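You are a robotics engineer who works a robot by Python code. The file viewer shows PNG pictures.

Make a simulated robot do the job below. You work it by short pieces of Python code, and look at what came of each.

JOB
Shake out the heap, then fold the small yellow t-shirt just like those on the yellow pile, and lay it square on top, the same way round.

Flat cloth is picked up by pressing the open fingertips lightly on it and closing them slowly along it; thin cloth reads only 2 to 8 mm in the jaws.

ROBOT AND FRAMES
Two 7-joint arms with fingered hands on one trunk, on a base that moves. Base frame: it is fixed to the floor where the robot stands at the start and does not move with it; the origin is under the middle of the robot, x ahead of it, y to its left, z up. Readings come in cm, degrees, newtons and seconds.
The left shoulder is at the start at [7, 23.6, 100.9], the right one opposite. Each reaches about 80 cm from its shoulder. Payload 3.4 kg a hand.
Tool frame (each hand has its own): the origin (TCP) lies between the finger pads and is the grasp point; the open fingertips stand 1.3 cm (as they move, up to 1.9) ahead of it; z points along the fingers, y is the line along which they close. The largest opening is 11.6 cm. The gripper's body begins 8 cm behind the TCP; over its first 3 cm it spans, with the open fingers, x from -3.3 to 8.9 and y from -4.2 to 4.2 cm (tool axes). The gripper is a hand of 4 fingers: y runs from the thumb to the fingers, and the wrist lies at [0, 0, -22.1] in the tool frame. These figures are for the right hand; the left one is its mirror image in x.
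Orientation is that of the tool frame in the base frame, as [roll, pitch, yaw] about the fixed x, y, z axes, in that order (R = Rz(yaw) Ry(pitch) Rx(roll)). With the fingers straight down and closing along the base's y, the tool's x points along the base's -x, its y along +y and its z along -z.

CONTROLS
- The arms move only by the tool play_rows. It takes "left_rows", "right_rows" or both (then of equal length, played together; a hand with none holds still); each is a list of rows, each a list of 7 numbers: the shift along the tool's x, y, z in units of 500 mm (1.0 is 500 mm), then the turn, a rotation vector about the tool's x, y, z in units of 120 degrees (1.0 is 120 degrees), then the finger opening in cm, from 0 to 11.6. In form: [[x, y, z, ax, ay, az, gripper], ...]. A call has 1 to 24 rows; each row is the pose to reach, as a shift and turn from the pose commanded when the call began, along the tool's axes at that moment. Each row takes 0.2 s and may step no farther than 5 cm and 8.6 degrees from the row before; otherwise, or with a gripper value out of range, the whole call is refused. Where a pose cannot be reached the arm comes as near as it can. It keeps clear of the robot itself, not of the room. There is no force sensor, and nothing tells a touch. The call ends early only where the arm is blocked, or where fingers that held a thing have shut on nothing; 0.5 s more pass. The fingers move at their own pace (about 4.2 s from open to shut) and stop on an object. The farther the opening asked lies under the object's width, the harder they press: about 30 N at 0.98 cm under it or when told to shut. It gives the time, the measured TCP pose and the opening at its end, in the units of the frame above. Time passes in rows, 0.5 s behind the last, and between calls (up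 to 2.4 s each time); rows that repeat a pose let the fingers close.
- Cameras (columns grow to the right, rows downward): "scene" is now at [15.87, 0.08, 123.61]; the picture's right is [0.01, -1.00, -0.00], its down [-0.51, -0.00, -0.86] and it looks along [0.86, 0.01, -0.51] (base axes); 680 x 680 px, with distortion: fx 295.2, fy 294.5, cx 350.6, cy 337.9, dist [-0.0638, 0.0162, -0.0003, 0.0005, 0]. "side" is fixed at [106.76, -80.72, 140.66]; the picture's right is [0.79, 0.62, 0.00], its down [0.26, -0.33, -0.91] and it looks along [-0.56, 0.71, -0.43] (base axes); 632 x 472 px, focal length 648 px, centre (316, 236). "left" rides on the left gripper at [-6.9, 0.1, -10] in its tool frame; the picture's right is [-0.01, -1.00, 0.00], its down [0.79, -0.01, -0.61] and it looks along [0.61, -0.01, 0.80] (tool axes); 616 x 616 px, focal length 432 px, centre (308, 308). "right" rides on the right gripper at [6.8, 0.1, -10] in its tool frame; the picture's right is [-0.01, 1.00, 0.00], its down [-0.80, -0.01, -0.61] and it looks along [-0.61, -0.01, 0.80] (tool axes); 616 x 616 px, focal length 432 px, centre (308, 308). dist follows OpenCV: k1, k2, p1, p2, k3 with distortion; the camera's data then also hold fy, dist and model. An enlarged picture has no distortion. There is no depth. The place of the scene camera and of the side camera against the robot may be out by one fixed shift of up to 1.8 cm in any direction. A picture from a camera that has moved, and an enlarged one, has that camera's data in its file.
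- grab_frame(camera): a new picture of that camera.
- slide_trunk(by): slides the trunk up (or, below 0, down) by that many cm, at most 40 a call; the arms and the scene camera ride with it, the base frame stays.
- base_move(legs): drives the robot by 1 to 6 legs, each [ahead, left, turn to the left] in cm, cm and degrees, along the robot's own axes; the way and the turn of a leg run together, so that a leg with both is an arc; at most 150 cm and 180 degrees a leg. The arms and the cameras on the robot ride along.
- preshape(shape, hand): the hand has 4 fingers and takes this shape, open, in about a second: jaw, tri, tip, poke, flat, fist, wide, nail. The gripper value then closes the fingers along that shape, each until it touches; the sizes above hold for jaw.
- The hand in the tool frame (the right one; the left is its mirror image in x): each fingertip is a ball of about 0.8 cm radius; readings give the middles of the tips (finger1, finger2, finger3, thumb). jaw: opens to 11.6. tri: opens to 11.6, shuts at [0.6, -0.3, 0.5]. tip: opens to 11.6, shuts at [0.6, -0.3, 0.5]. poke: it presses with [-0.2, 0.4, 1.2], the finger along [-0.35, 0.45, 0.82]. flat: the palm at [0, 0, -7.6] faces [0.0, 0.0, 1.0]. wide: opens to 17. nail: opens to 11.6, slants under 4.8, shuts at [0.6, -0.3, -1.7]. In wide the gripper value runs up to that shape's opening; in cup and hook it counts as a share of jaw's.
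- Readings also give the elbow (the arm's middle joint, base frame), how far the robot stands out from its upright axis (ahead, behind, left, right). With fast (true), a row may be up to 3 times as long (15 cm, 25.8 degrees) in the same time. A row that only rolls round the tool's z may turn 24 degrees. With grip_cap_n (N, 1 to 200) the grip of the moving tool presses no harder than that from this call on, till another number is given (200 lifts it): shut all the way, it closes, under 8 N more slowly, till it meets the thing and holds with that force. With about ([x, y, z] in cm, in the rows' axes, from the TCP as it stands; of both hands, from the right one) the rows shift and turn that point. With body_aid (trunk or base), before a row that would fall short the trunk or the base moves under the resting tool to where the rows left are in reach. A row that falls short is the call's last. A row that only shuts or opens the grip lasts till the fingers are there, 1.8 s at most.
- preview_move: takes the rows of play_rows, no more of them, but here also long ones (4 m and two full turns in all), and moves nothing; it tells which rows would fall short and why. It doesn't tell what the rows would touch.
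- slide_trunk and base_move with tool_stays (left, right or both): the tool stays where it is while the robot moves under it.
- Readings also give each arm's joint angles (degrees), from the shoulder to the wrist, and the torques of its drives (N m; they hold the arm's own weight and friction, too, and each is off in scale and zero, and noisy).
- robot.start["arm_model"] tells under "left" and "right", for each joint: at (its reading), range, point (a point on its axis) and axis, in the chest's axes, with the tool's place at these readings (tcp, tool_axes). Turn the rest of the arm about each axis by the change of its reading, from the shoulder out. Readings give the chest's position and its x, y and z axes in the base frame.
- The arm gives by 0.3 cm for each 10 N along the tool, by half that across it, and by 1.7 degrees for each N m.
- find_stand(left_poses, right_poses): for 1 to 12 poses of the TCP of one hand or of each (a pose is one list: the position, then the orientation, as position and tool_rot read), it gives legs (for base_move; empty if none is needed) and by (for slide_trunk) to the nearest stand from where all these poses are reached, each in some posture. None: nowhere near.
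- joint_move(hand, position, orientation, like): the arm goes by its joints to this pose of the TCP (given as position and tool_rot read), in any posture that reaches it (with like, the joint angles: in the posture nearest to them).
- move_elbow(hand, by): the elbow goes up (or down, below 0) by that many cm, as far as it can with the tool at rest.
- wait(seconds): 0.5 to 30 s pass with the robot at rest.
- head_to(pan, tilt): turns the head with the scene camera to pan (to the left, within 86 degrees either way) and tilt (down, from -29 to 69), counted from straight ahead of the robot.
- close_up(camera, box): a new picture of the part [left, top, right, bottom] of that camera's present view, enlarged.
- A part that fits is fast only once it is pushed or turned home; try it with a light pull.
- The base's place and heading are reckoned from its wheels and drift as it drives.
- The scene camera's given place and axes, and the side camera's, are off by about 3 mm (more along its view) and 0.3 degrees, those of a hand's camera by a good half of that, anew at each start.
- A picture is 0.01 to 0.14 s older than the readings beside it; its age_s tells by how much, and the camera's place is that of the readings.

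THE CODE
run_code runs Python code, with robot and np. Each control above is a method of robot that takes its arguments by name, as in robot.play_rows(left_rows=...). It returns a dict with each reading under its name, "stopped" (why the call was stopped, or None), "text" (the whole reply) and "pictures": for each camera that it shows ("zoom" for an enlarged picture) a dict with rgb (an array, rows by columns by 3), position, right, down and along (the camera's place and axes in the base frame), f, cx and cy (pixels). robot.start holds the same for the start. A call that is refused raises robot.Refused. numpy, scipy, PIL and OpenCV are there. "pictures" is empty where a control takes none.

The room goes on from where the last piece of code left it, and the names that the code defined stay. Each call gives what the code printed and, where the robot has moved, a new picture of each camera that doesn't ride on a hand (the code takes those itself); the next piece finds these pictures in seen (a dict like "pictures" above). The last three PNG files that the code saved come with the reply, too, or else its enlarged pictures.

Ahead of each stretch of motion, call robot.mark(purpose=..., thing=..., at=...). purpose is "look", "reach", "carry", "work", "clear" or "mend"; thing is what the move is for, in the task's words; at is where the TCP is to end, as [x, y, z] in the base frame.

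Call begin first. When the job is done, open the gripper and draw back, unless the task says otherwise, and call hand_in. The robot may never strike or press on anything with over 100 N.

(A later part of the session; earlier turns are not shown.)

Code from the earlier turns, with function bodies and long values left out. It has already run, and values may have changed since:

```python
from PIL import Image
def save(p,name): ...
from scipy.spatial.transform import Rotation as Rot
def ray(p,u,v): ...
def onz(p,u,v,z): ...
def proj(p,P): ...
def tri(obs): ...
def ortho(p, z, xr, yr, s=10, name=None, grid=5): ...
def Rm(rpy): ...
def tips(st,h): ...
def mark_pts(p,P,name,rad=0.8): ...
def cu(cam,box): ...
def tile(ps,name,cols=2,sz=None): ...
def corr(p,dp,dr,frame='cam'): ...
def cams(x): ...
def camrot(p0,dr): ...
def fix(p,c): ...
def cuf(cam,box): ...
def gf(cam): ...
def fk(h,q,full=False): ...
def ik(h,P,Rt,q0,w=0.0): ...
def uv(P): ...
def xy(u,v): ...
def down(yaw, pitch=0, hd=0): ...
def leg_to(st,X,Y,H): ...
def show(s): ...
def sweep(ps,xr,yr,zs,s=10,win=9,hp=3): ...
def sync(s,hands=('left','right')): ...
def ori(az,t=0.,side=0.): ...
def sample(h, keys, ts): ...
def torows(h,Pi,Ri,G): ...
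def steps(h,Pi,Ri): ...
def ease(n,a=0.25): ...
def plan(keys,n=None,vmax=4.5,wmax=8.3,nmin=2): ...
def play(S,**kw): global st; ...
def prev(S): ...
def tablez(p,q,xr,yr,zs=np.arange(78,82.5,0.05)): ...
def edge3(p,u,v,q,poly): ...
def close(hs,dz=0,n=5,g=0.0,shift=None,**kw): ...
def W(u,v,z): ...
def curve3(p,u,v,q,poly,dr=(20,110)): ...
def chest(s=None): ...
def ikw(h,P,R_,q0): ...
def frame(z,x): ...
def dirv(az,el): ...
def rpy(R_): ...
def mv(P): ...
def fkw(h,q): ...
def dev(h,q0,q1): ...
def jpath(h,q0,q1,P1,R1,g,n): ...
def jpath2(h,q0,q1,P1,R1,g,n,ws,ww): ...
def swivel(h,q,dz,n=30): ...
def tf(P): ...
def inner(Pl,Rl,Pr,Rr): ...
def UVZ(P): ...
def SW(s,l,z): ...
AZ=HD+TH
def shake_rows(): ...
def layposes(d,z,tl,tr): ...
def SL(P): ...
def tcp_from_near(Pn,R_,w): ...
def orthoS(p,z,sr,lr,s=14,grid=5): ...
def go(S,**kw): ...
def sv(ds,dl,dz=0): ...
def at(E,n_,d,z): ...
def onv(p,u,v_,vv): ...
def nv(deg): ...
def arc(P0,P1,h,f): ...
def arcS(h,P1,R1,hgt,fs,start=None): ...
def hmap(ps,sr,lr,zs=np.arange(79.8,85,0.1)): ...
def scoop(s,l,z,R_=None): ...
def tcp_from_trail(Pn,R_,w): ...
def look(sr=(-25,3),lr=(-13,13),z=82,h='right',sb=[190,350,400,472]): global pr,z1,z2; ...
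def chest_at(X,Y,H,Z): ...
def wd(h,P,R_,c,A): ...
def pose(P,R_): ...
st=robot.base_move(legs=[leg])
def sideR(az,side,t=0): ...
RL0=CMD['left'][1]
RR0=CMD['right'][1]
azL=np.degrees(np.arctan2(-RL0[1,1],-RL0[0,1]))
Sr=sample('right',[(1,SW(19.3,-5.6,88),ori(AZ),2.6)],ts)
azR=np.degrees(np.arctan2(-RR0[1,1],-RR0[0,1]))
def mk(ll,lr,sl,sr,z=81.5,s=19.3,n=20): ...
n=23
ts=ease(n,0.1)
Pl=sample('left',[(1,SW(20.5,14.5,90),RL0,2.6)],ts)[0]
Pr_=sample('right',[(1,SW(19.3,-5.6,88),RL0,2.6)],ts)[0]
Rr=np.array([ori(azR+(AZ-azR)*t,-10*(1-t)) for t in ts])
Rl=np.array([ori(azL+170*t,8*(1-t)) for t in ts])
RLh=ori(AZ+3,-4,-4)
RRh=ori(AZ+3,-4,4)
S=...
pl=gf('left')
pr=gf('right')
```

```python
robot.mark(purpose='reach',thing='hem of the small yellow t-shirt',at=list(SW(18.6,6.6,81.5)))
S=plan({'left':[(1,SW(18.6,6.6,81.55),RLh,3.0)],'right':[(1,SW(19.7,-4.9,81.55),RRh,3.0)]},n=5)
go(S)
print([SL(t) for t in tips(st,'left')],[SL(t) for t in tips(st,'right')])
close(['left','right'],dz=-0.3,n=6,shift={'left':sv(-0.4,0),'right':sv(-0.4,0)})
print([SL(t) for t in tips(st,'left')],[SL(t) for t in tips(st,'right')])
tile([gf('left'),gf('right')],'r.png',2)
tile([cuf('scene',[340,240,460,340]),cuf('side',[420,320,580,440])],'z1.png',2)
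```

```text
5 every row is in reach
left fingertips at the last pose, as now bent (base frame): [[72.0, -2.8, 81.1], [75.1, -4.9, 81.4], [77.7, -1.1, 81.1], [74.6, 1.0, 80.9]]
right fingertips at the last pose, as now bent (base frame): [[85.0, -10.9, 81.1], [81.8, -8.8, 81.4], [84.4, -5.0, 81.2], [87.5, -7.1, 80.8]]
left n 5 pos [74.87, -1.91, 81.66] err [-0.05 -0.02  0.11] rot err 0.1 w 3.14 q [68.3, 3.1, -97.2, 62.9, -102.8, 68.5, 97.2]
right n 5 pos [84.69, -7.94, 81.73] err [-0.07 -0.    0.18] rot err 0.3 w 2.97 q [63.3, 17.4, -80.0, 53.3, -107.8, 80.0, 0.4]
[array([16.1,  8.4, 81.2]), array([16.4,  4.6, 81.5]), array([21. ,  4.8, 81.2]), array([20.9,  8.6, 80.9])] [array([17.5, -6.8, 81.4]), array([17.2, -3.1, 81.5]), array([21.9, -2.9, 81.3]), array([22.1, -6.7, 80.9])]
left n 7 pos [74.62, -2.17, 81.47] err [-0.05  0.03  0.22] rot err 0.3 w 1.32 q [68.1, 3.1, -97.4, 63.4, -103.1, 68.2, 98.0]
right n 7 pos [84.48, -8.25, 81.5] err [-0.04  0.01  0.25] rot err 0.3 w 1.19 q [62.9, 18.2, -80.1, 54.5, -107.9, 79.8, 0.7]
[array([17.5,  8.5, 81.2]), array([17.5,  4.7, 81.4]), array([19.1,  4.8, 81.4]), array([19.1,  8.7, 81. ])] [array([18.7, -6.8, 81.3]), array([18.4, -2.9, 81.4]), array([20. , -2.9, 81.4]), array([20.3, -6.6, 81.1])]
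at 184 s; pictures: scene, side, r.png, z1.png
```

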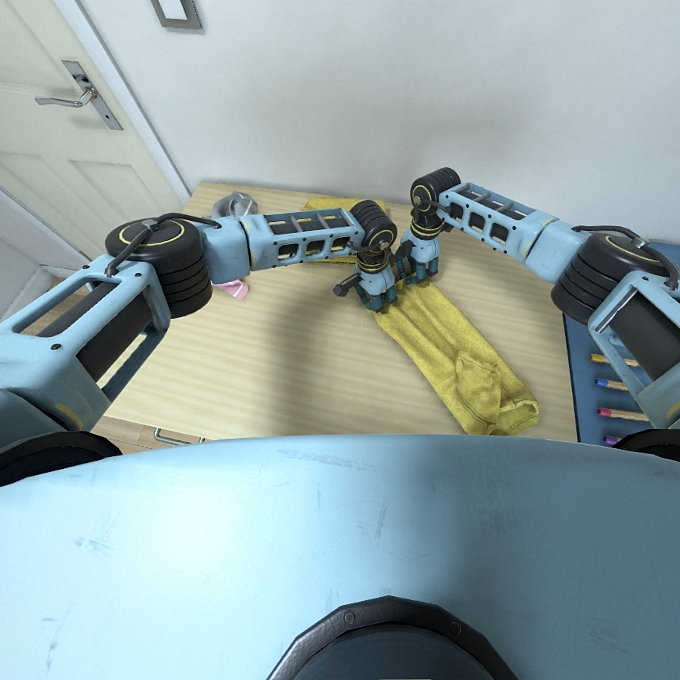

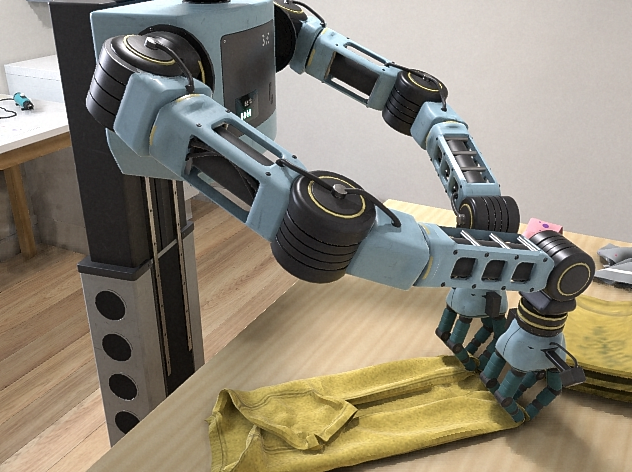

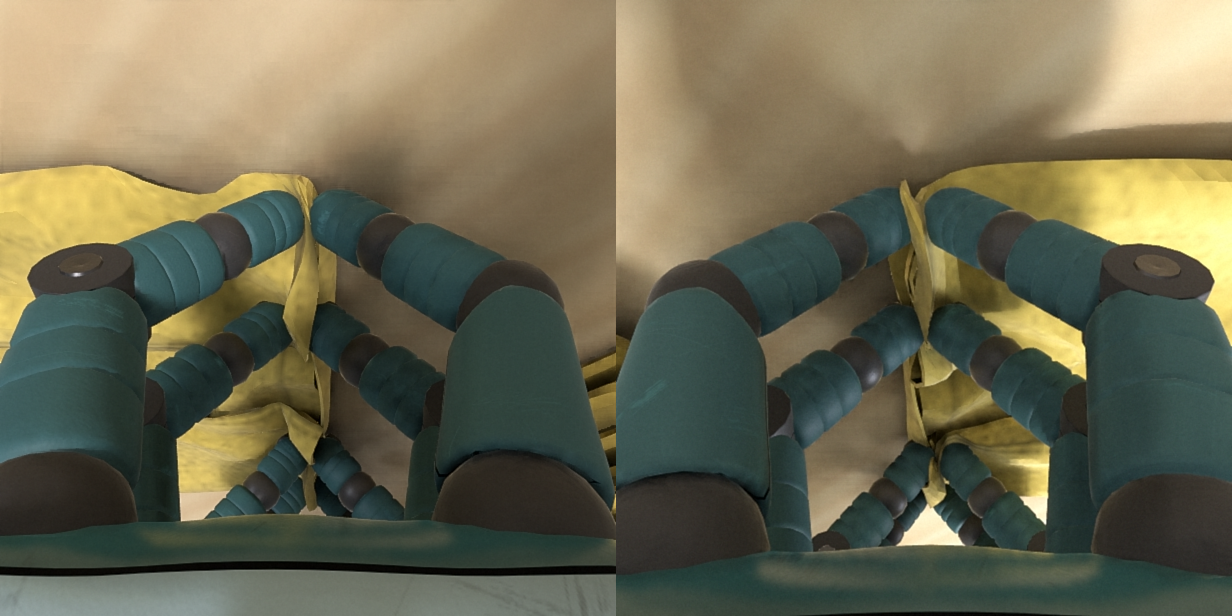

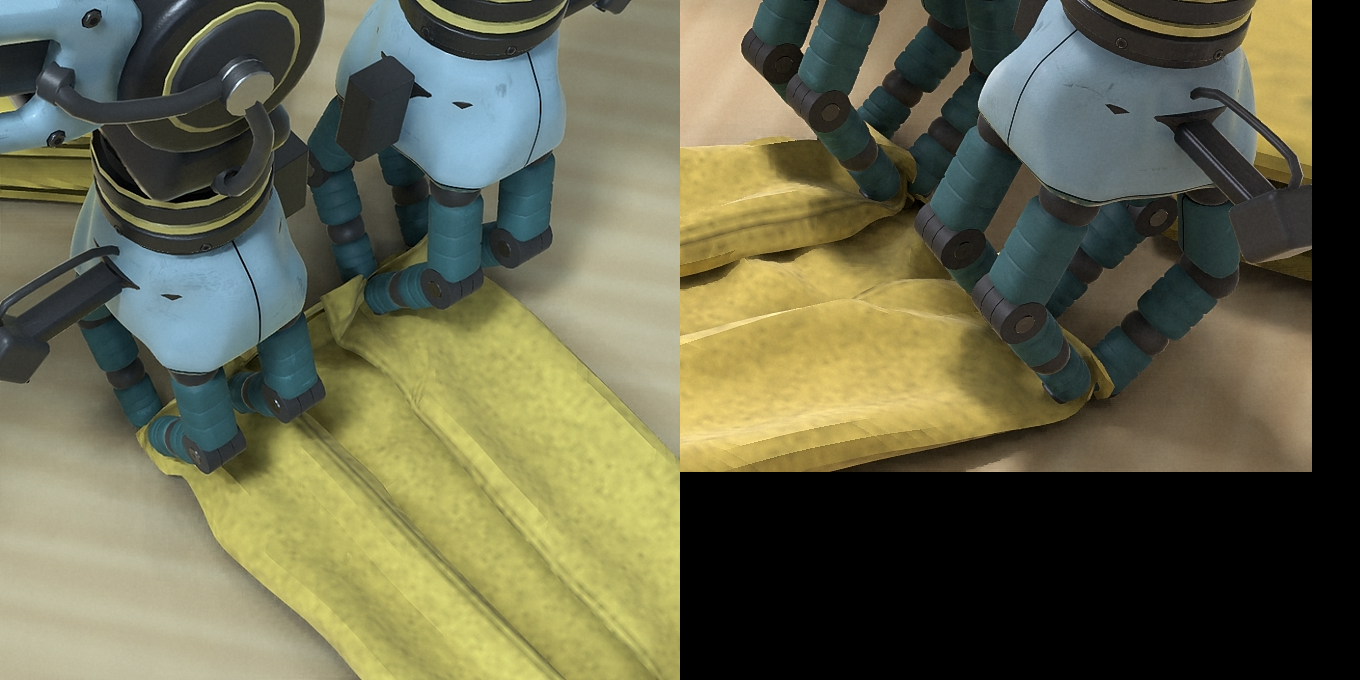

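```python
def HP(s,z,t,lc,yaw=0,ds=0,sd=4,hw=5.75):
    return {'left':(SW(s-ds/2,lc+hw,z),ori(AZ+yaw,t,-sd),0),'right':(SW(s+ds/2,lc-hw,z),ori(AZ+yaw,t,sd),0)}
def keys(lst): return {h:[(t,*p[h]) for t,p in lst] for h in ('left','right')}
for B in (12,15):
  for te in (10,20):
    K=keys([(0.15,HP(17,86,2,0.8,3,1.1)),(0.5,HP(5,94.5,18,0,1.5,0.6)),(0.8,HP(-14+B,90.5,te+3,-0.6,0,0.2)),(1,HP(-18+B,84.5,te,-0.8,0,0))])
    print(B,te); prev(plan(K,n=24))
```

```text
12 10
24 left hand would fall short: row 20, 21, 22, 23, 24 (row 20: the arm would meet the robot's body; short by 1.5 cm and 1.0 degrees; no clear posture reaches the last pose from here; it does with the base -7.1 cm ahead and -7.1 to the left; it does with the tool turned by [-9.0, -12.0, -3.0] degrees about the base axes; with body_aid the robot looks for a place from which the rows are in reach)
left fingertips at the last pose, as now bent (base frame): [[59.5, -21.9, 84.2], [62.4, -24.3, 84.3], [63.4, -23.0, 84.6], [60.5, -20.6, 84.3]]
right fingertips at the last pose, as now bent (base frame): [[71.6, -31.1, 84.2], [68.5, -28.9, 84.3], [69.5, -27.7, 84.6], [72.5, -29.8, 84.3]]
12 20
24 left hand would fall short: row 17, 18, 19, 20, 21, 22, 23, 24 (row 17: the arm would meet the robot's body; short by 1.6 cm and 1.0 degrees; no clear posture reaches the last pose from here; it does with the base -7.1 cm ahead and -7.1 to the left; it does with the tool turned by [-14.0, -2.0, -4.0] degrees about the base axes; with body_aid the robot looks for a place from which the rows are in reach)
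left fingertips at the last pose, as now bent (base frame): [[59.5, -21.8, 84.1], [62.5, -24.2, 84.2], [63.4, -23.0, 84.7], [60.4, -20.6, 84.5]]
right fingertips at the last pose, as now bent (base frame): [[71.6, -31.1, 84.0], [68.6, -28.8, 84.2], [69.5, -27.7, 84.7], [72.5, -29.8, 84.5]]
15 10
24 every row is in reach
left fingertips at the last pose, as now bent (base frame): [[61.3, -19.5, 84.2], [64.2, -21.9, 84.3], [65.2, -20.6, 84.6], [62.3, -18.2, 84.3]]
right fingertips at the last pose, as now bent (base frame): [[73.4, -28.7, 84.2], [70.4, -26.5, 84.3], [71.3, -25.3, 84.6], [74.3, -27.4, 84.4]]
15 20
24 left hand would fall short: row 18, 19, 20, 21, 22, 23, 24 (row 18: the arm would meet the robot's body; short by 0.4 cm and 0.0 degrees; no clear posture reaches the last pose from here; it does with the base -7.1 cm ahead and -7.1 to the left; it does with the tool turned by [-8.0, -11.0, -5.0] degrees about the base axes; with body_aid the robot looks for a place from which the rows are in reach)
left fingertips at the last pose, as now bent (base frame): [[61.3, -19.4, 84.1], [64.3, -21.8, 84.2], [65.2, -20.6, 84.7], [62.2, -18.2, 84.5]]
right fingertips at the last pose, as now bent (base frame): [[73.5, -28.7, 84.1], [70.4, -26.4, 84.2], [71.3, -25.3, 84.7], [74.3, -27.4, 84.5]]
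at 184 s; pictures: scene, side
```

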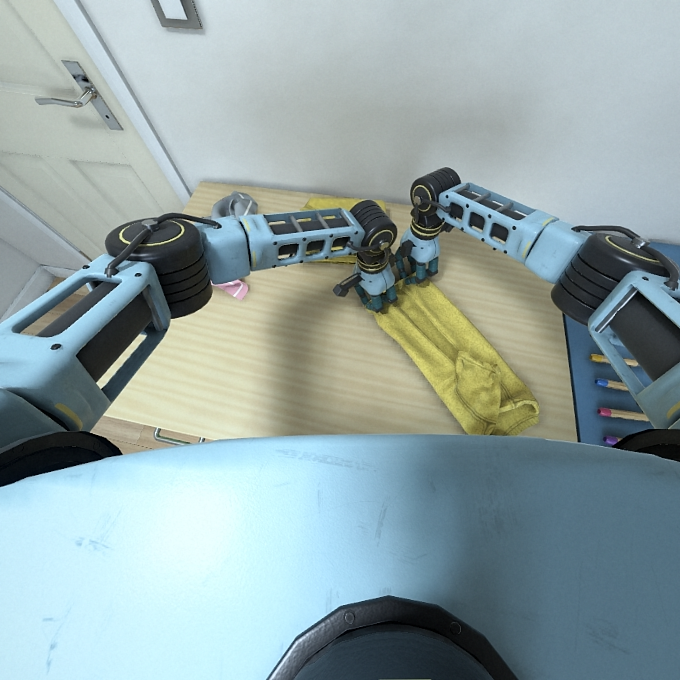

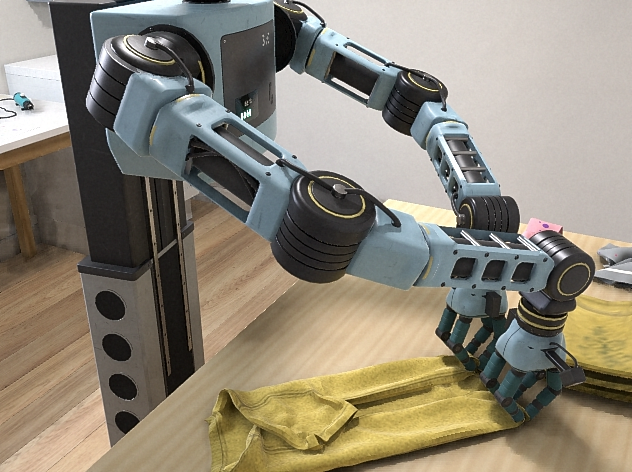

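```python
robot.mark(purpose='work',thing='cross fold of the small yellow t-shirt',at=list(SW(-18,-0.8,84.5)))
K=keys([(0.3,HP(17.2,85.5,0,0.8,3,1.1)),(1,HP(9,92.5,14,0.3,2,0.8))])
go(plan(K,n=9))
tile([gf('left'),gf('right')],'r.png',2)
tile([cuf('scene',[330,240,560,440]),cuf('side',[200,250,560,472])],'z1.png',2)
```

```text
9 every row is in reach
left fingertips at the last pose, as now bent (base frame): [[67.4, -9.6, 92.1], [70.4, -11.9, 92.3], [71.3, -10.6, 92.7], [68.3, -8.3, 92.4]]
right fingertips at the last pose, as now bent (base frame): [[80.1, -18.1, 92.1], [76.9, -16.0, 92.3], [77.8, -14.8, 92.7], [80.9, -16.8, 92.4]]
left n 9 pos [69.3, -10.31, 92.51] err [-0.03 -0.11  0.01] rot err 0.1 w 1.32 q [82.0, -5.7, -100.5, 87.8, -111.2, 85.8, 130.9]
right n 9 pos [78.9, -16.53, 92.56] err [-0.09 -0.04  0.06] rot err 0.1 w 1.16 q [59.0, 59.3, -72.1, 113.3, -108.4, 73.2, 18.5]
at 187 s; pictures: scene, side, r.png, z1.png
```

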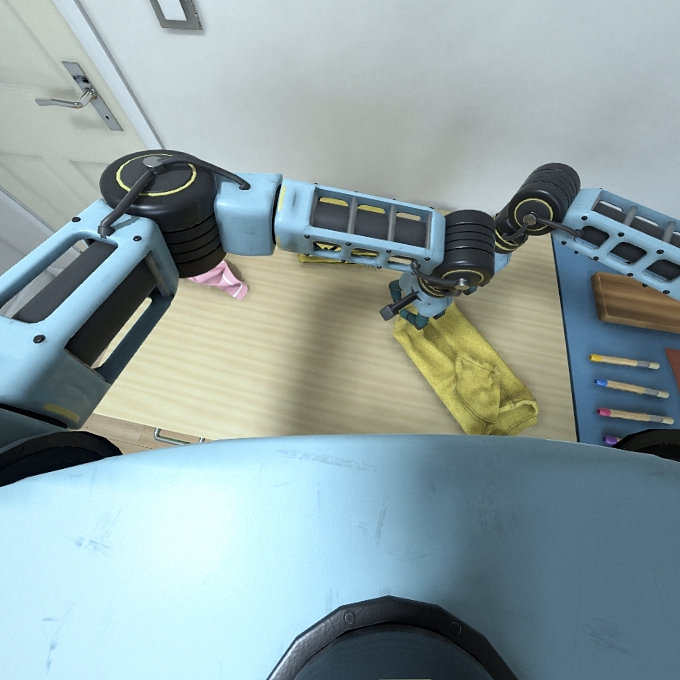

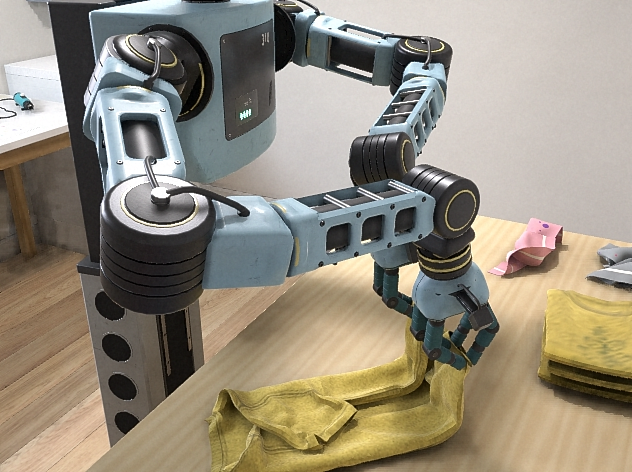

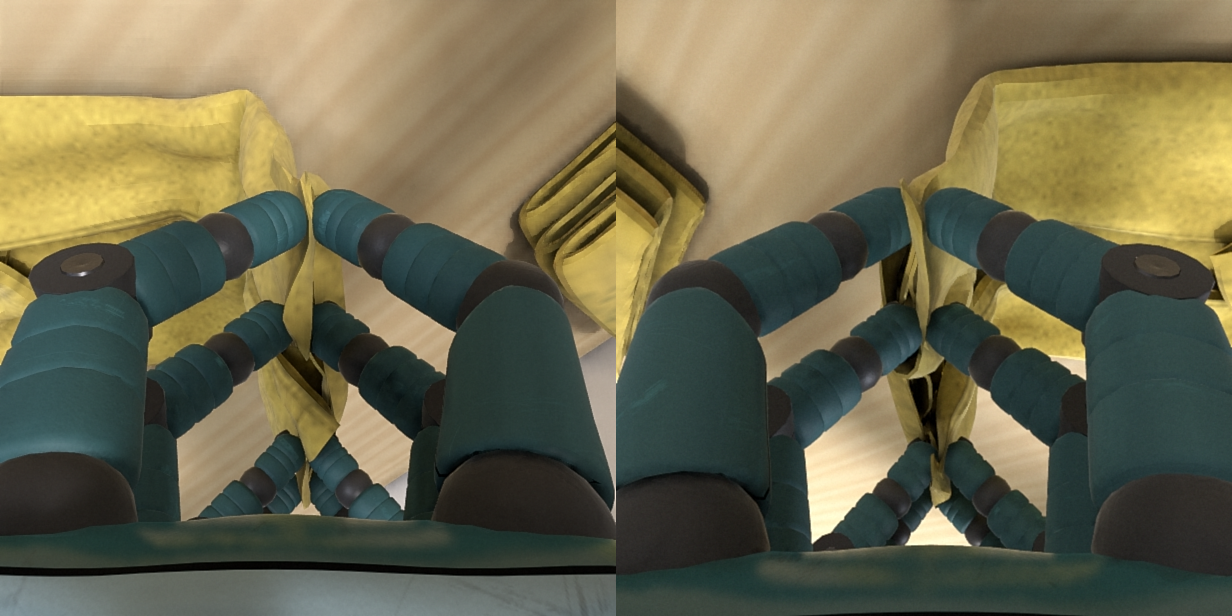

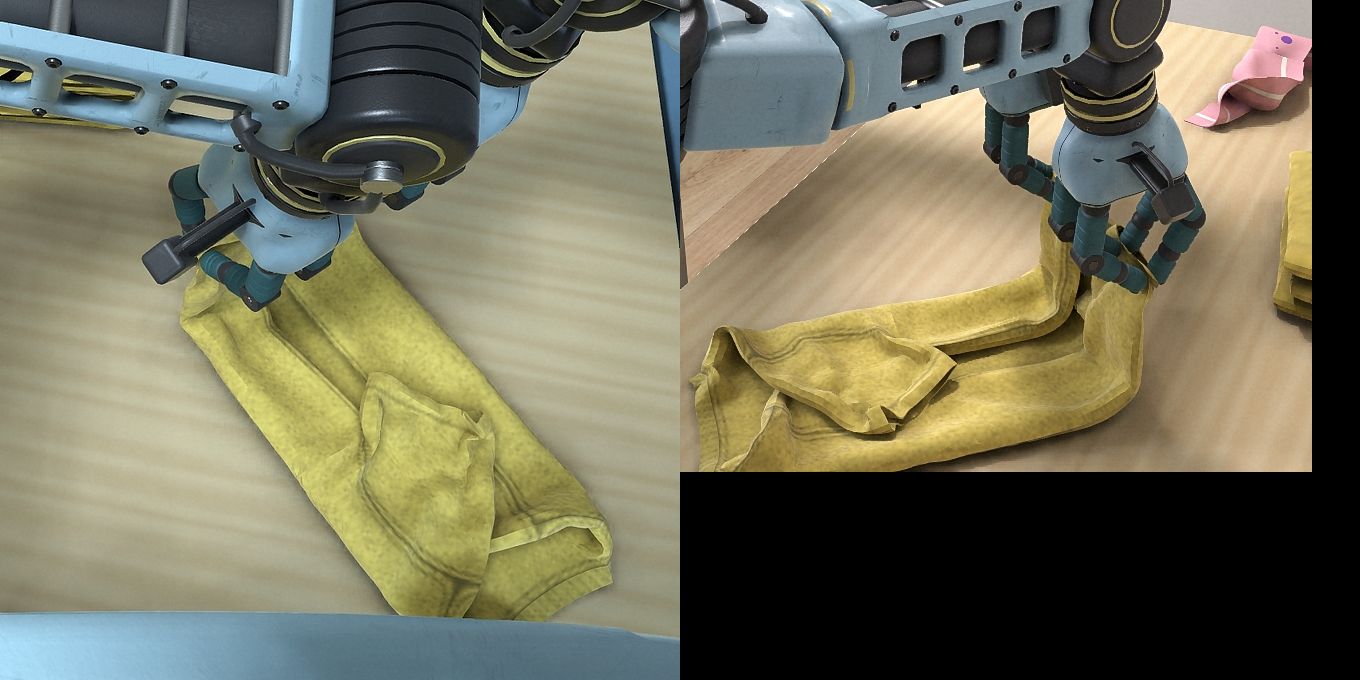

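```python
x0,y0,h0=st['robot x, y, heading']; d=sv(-19,-0.7)
leg=leg_to(st,x0+d[0],y0+d[1],h0); print(leg)
robot.mark(purpose='work',thing='cross fold of the small yellow t-shirt',at=list(SW(-18,-0.8,84.5)))
st=robot.base_move(legs=[leg]); sync(st); show(st)
print(SL(st['left_position']),SL(st['right_position']))
pl=gf('left');pr=gf('right')
tile([pl,pr],'r.png',2)
tile([cuf('scene',[330,200,530,400]),cuf('side',[170,250,530,472])],'z1.png',2)
tile([orthoS(pl,81,(-28,6),(-14,14),s=20,grid=2),orthoS(pr,81,(-28,6),(-14,14),s=20,grid=2)],'o.png',2)
```

```text
[-15.791608994983449, -10.59567634035497, 0.0]
stopped None | clock 188.8 | left_position [58.08, -26.0, 92.57] | left_tool_rot [-166.0, -4.0, -35.2] | left_width 1.32 | left_joint angles [82.0, -5.7, -100.5, 88.0, -111.2, 85.9, 130.9] | right_position [67.78, -32.22, 92.59] | right_tool_rot [-165.8, 4.1, -35.0] | right_width 1.16 | right_joint angles [58.8, 59.6, -72.0, 113.3, -108.4, 72.8, 18.4] | robot x, y, heading [17.76, -30.83, 21.2] | chest position [17.99, -30.59, 123.95] | 
[-10.8   5.5  92.6] [-9.9 -6.  92.6]
at 189 s; pictures: scene, side, r.png, z1.png, o.png
```

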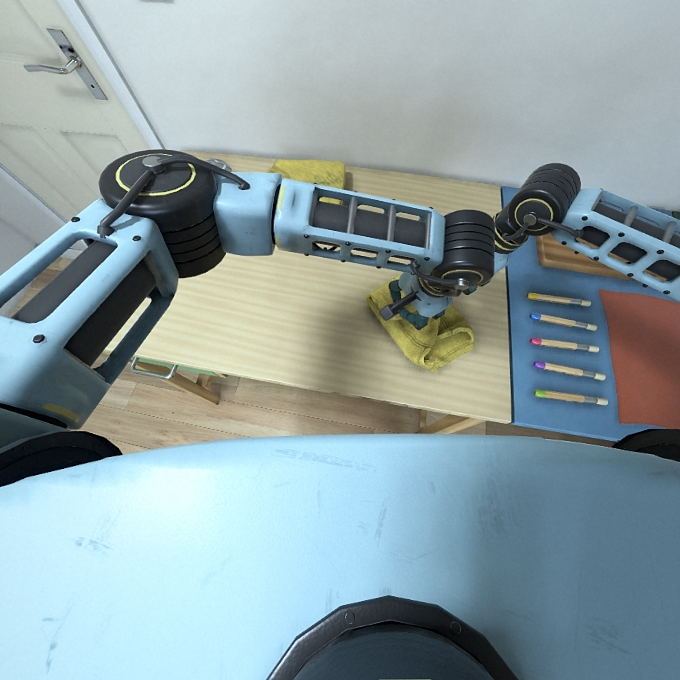

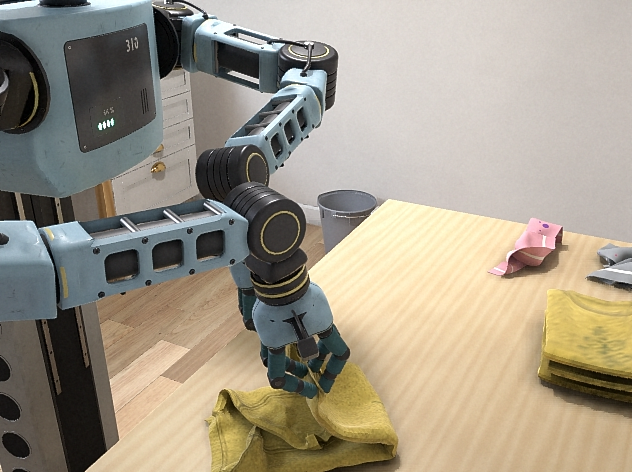

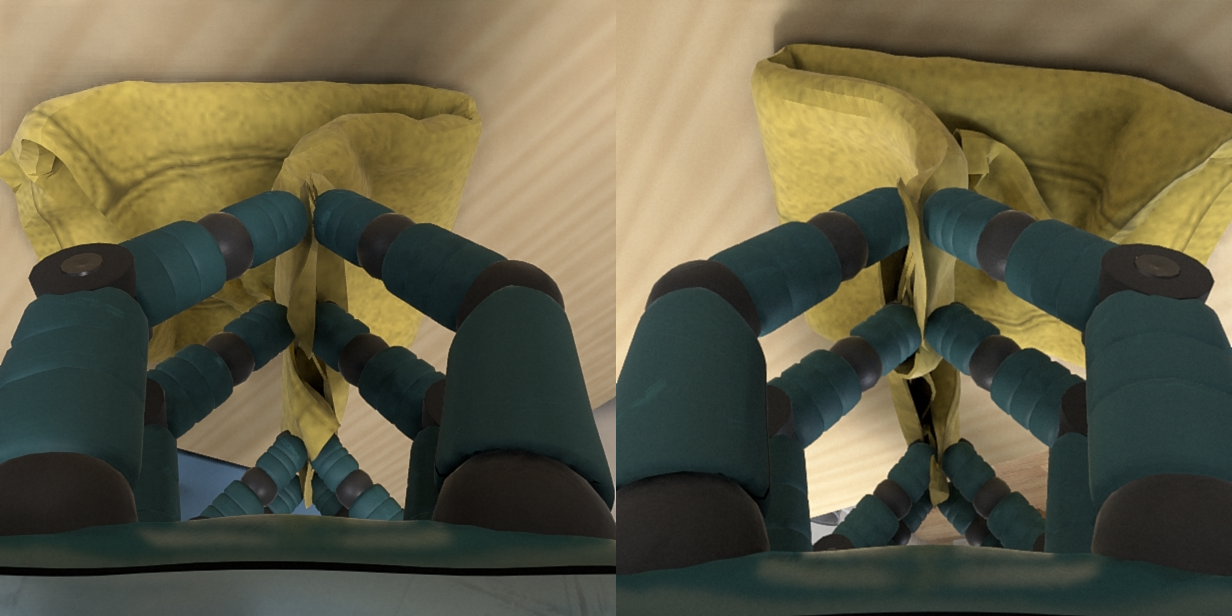

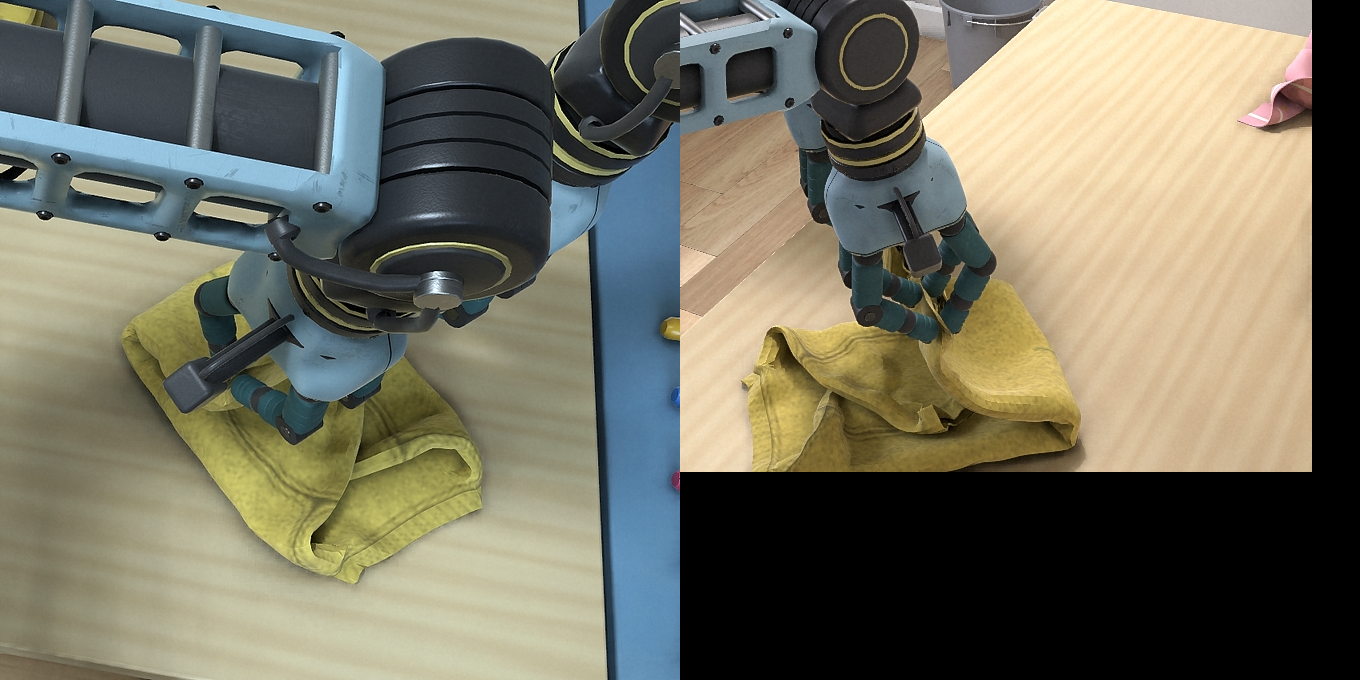

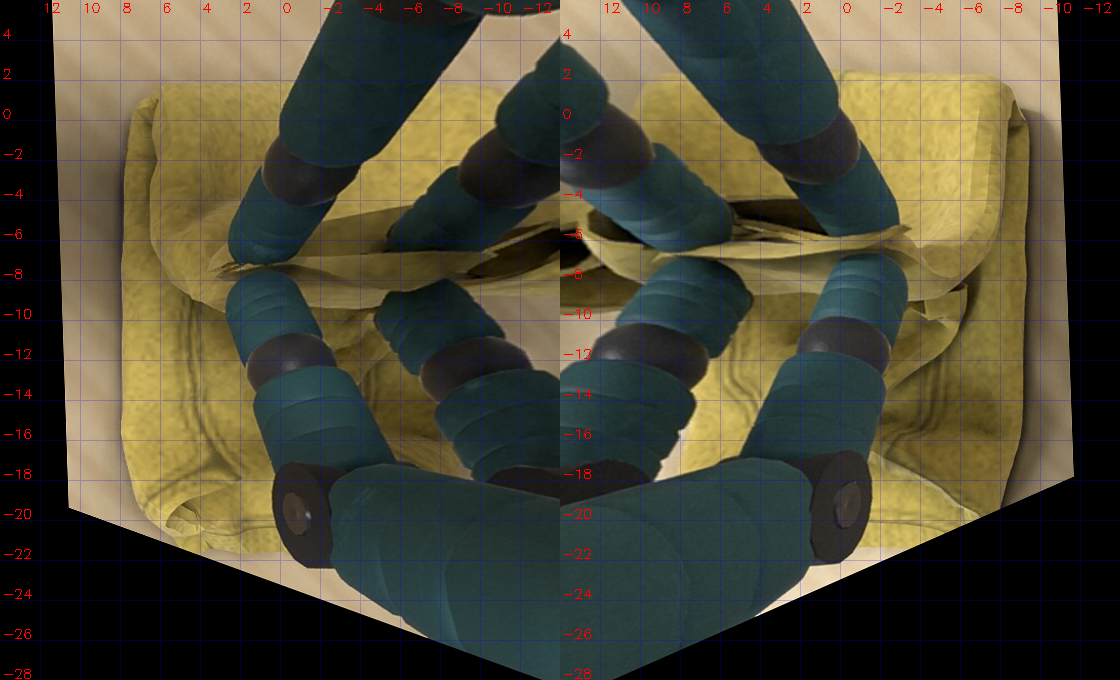

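```python
z1=cuf('scene',[350,260,490,390])
tile([orthoS(z1,80.5,(-28,6),(-14,14),s=20,grid=2),orthoS(z1,83,(-28,6),(-14,14),s=20,grid=2)],'o.png',2)
K=keys([(0.6,HP(-15.5,88.3,10,-0.6,1,0.5)),(1,HP(-17.5,85.2,8,-0.75,0,0.3))])
prev(plan(K,n=8))
K=keys([(0.4,HP(-15.5,88.3,10,-0.6,1,0.5)),(0.7,HP(-18.5,84,8,-0.75,0,0.3)),(1,HP(-22,88,0,-0.75,0,0.3))])
prev(plan(K,n=12))
```

```text
8 every row is in reach
left fingertips at the last pose, as now bent (base frame): [[52.6, -30.9, 84.9], [55.5, -33.4, 85.0], [56.4, -32.1, 85.2], [53.6, -29.6, 85.0]]
right fingertips at the last pose, as now bent (base frame): [[64.9, -40.1, 84.8], [61.8, -37.8, 85.0], [62.8, -36.5, 85.2], [65.7, -38.7, 85.0]]
12 every row is in reach
left fingertips at the last pose, as now bent (base frame): [[49.9, -34.5, 87.7], [52.7, -37.0, 87.9], [53.7, -35.7, 87.9], [50.9, -33.2, 87.6]]
right fingertips at the last pose, as now bent (base frame): [[62.1, -43.7, 87.8], [59.1, -41.4, 87.9], [60.1, -40.1, 87.9], [63.0, -42.3, 87.7]]
at 189 s; pictures: scene, side, o.png
```

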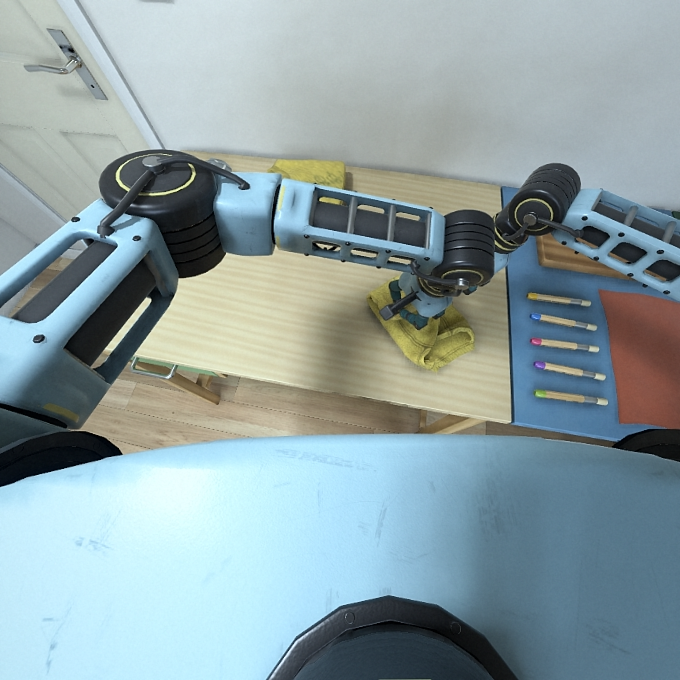

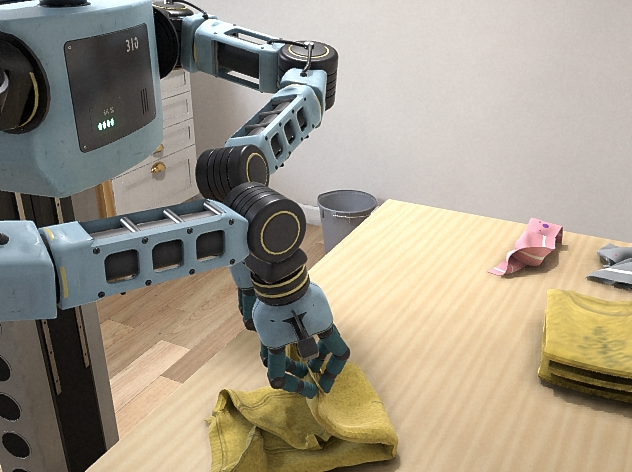

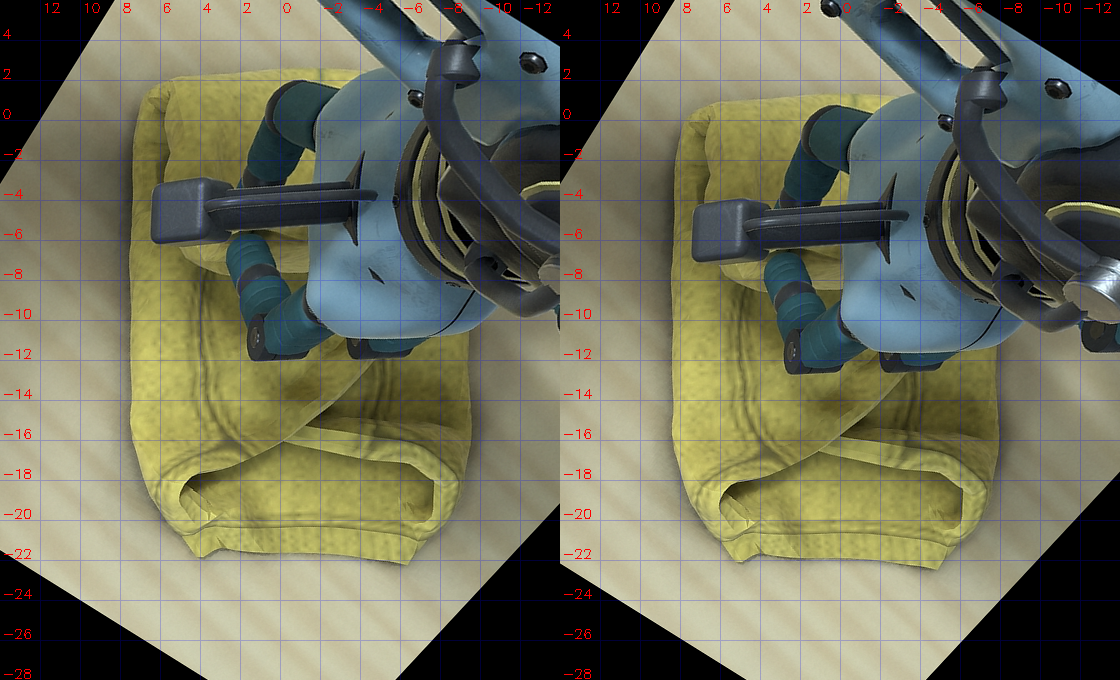

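```python
K=keys([(0.6,HP(-16.3,88.0,11,-0.6,1,0.3)),(1,HP(-18.6,85.0,12,-0.75,0,-0.1))])
go(plan(K,n=8))
pl=gf('left');pr=gf('right')
tile([pl,pr],'r.png',2)
z1=cuf('scene',[350,260,490,390])
tile([z1,cuf('side',[170,300,420,472])],'z1.png',2)
tile([orthoS(pl,82,(-28,6),(-14,14),s=20,grid=2),orthoS(z1,82,(-28,6),(-14,14),s=20,grid=2),orthoS(pr,82,(-28,6),(-14,14),s=20,grid=2)],'o.png',3)
```

```text
8 every row is in reach
left fingertips at the last pose, as now bent (base frame): [[52.1, -31.6, 84.6], [55.0, -34.1, 84.8], [55.9, -32.8, 85.1], [53.0, -30.3, 84.9]]
right fingertips at the last pose, as now bent (base frame): [[64.1, -41.1, 84.6], [61.1, -38.8, 84.8], [62.0, -37.6, 85.1], [65.0, -39.8, 84.8]]
left n 8 pos [53.87, -32.41, 85.01] err [0.07 0.1  0.01] rot err 0.2 w 1.32 q [72.3, -16.2, -108.0, 80.2, -116.8, 80.2, 135.9]
right n 8 pos [62.95, -39.44, 85.0] err [0.03 0.08 0.  ] rot err 0.3 w 1.16 q [47.2, 72.0, -77.0, 120.5, -116.3, 60.5, 19.6]
at 192 s; pictures: scene, side, r.png, z1.png, o.png
```

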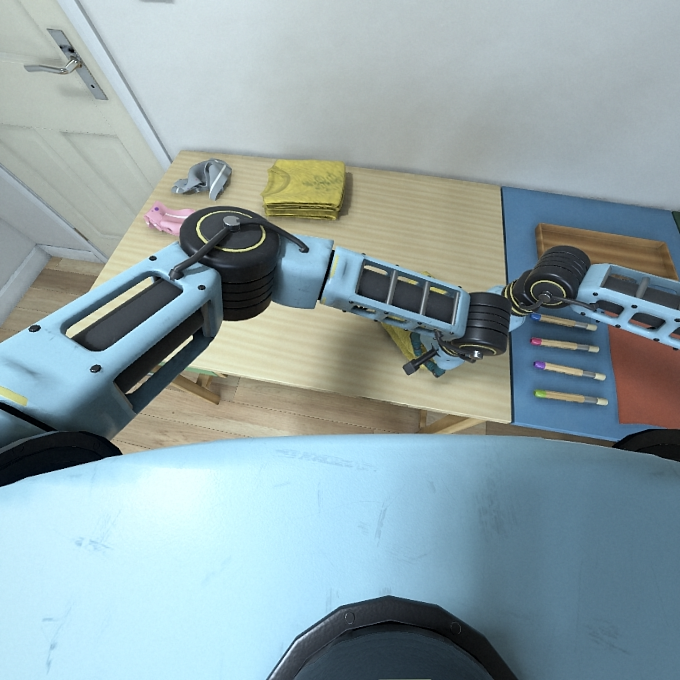

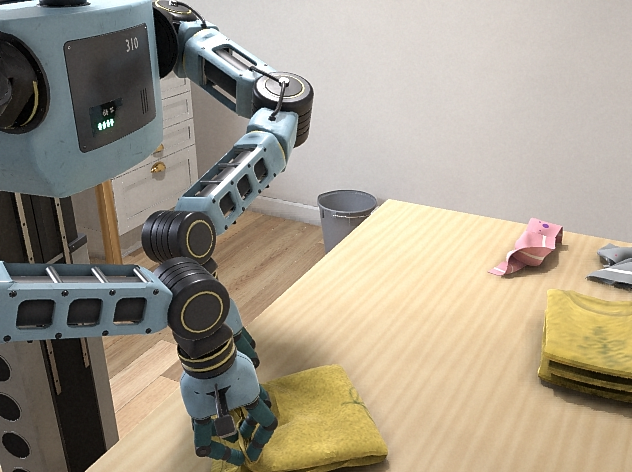

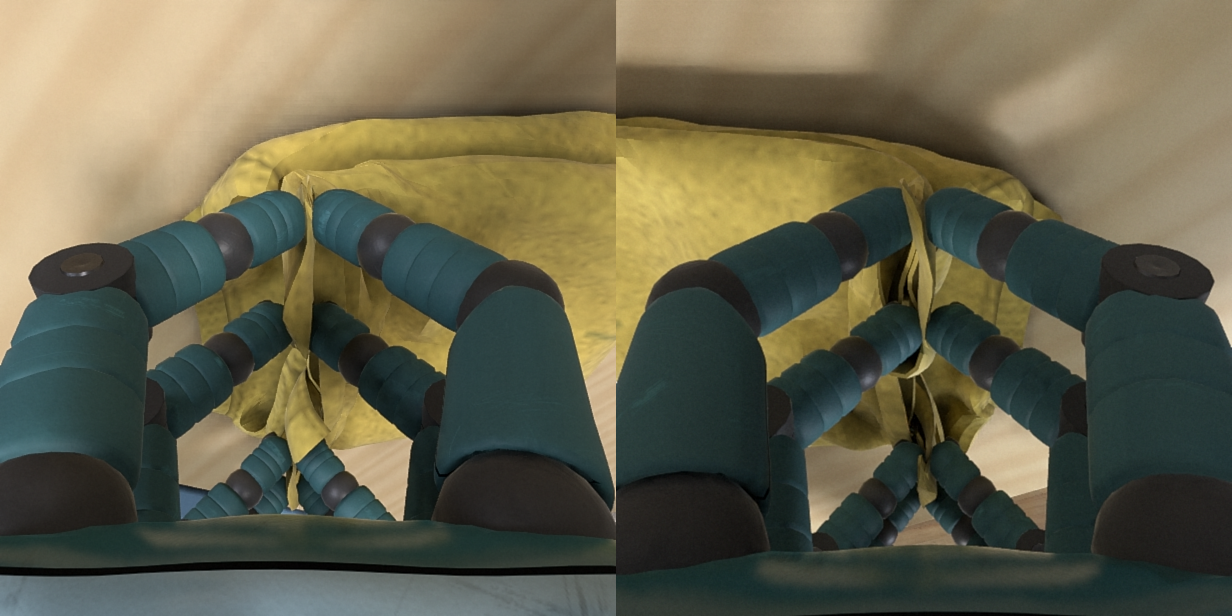

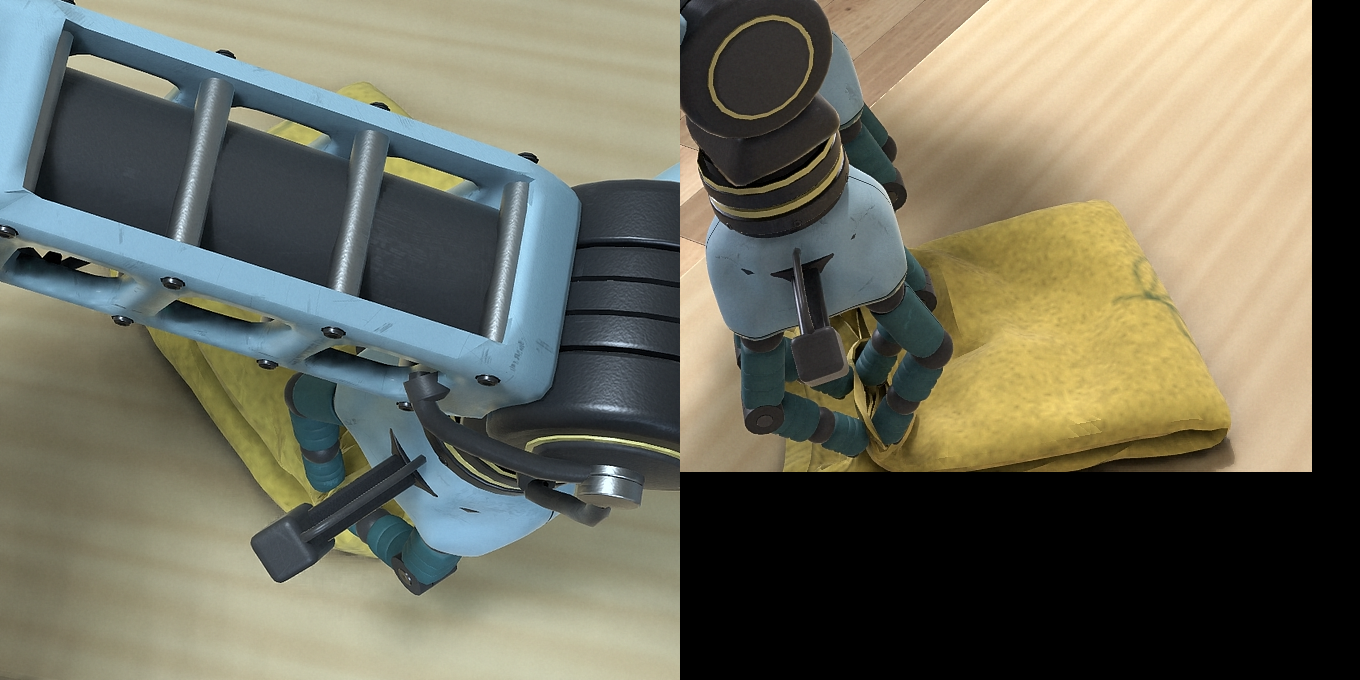

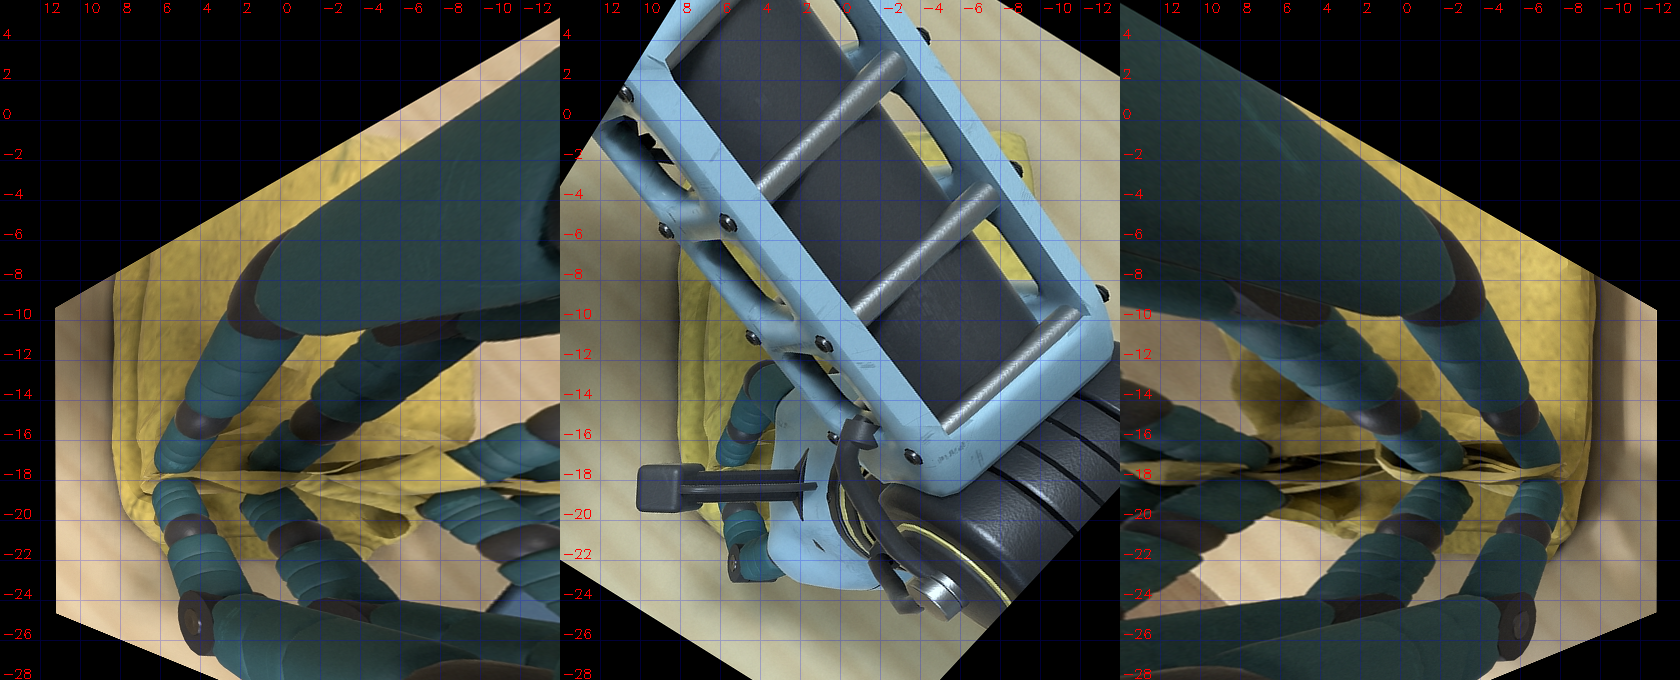

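```python
def HPg(g,*a,**k):
    p=HP(*a,**k); return {h:(p[h][0],p[h][1],g) for h in p}
robot.mark(purpose='clear',thing='hem of the small yellow t-shirt',at=list(SW(-22,-0.5,90)))
seq=[HPg(0,-18.9,84.6,11,-0.6,0,-0.1),HPg(0,-19.1,84.4,10,-0.5,0,-0.1),HPg(1.9,-19.1,84.4,9,-0.5,0,-0.1),HPg(2.5,-19.3,84.4,7,-0.5,0,-0.1),HPg(3,-19.7,84.5,5,-0.5,0,-0.1),
     HPg(3,-20.4,84.6,2,-0.5,0,-0.1),HPg(3,-21.3,84.7,0,-0.5),HPg(3,-22.2,84.9,-2,-0.5),HPg(3,-22.8,85.8,-3,-0.5),HPg(3,-22.9,87.6,-3,-0.5),HPg(3,-22.5,89.5,-3,-0.5),HPg(3,-22.0,90.5,-3,-0.5)]
def seqS(seq): return {h:(np.array([p[h][0] for p in seq]),np.array([p[h][1] for p in seq]),np.array([p[h][2] for p in seq],float)) for h in seq[0]}
go(seqS(seq))
pl=gf('left');pr=gf('right')
tile([pl,pr],'r.png',2)
z1=cuf('scene',[350,260,490,390])
tile([z1,cuf('side',[170,300,420,472])],'z1.png',2)
tile([orthoS(pl,82,(-28,6),(-14,14),s=20,grid=2),orthoS(pr,82,(-28,6),(-14,14),s=20,grid=2)],'o.png',2)
```

```text
12 every row is in reach
left fingertips at the last pose, as now bent (base frame): [[49.8, -34.2, 90.3], [52.6, -36.7, 90.5], [53.6, -35.5, 90.4], [50.8, -32.9, 90.1]]
right fingertips at the last pose, as now bent (base frame): [[61.8, -43.7, 90.3], [58.8, -41.4, 90.4], [59.8, -40.1, 90.4], [62.7, -42.3, 90.1]]
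left n 12 pos [51.54, -35.03, 90.53] err [0.01 0.08 0.03] rot err 0.1 w 3.04 q [73.3, -10.4, -97.4, 87.5, -106.8, 80.0, 131.6]
right n 12 pos [60.74, -41.93, 90.45] err [ 0.03  0.11 -0.05] rot err 0.2 w 2.9 q [54.3, 70.8, -73.2, 122.7, -104.0, 83.4, 19.2]
at 195 s; pictures: scene, side, r.png, z1.png, o.png
```

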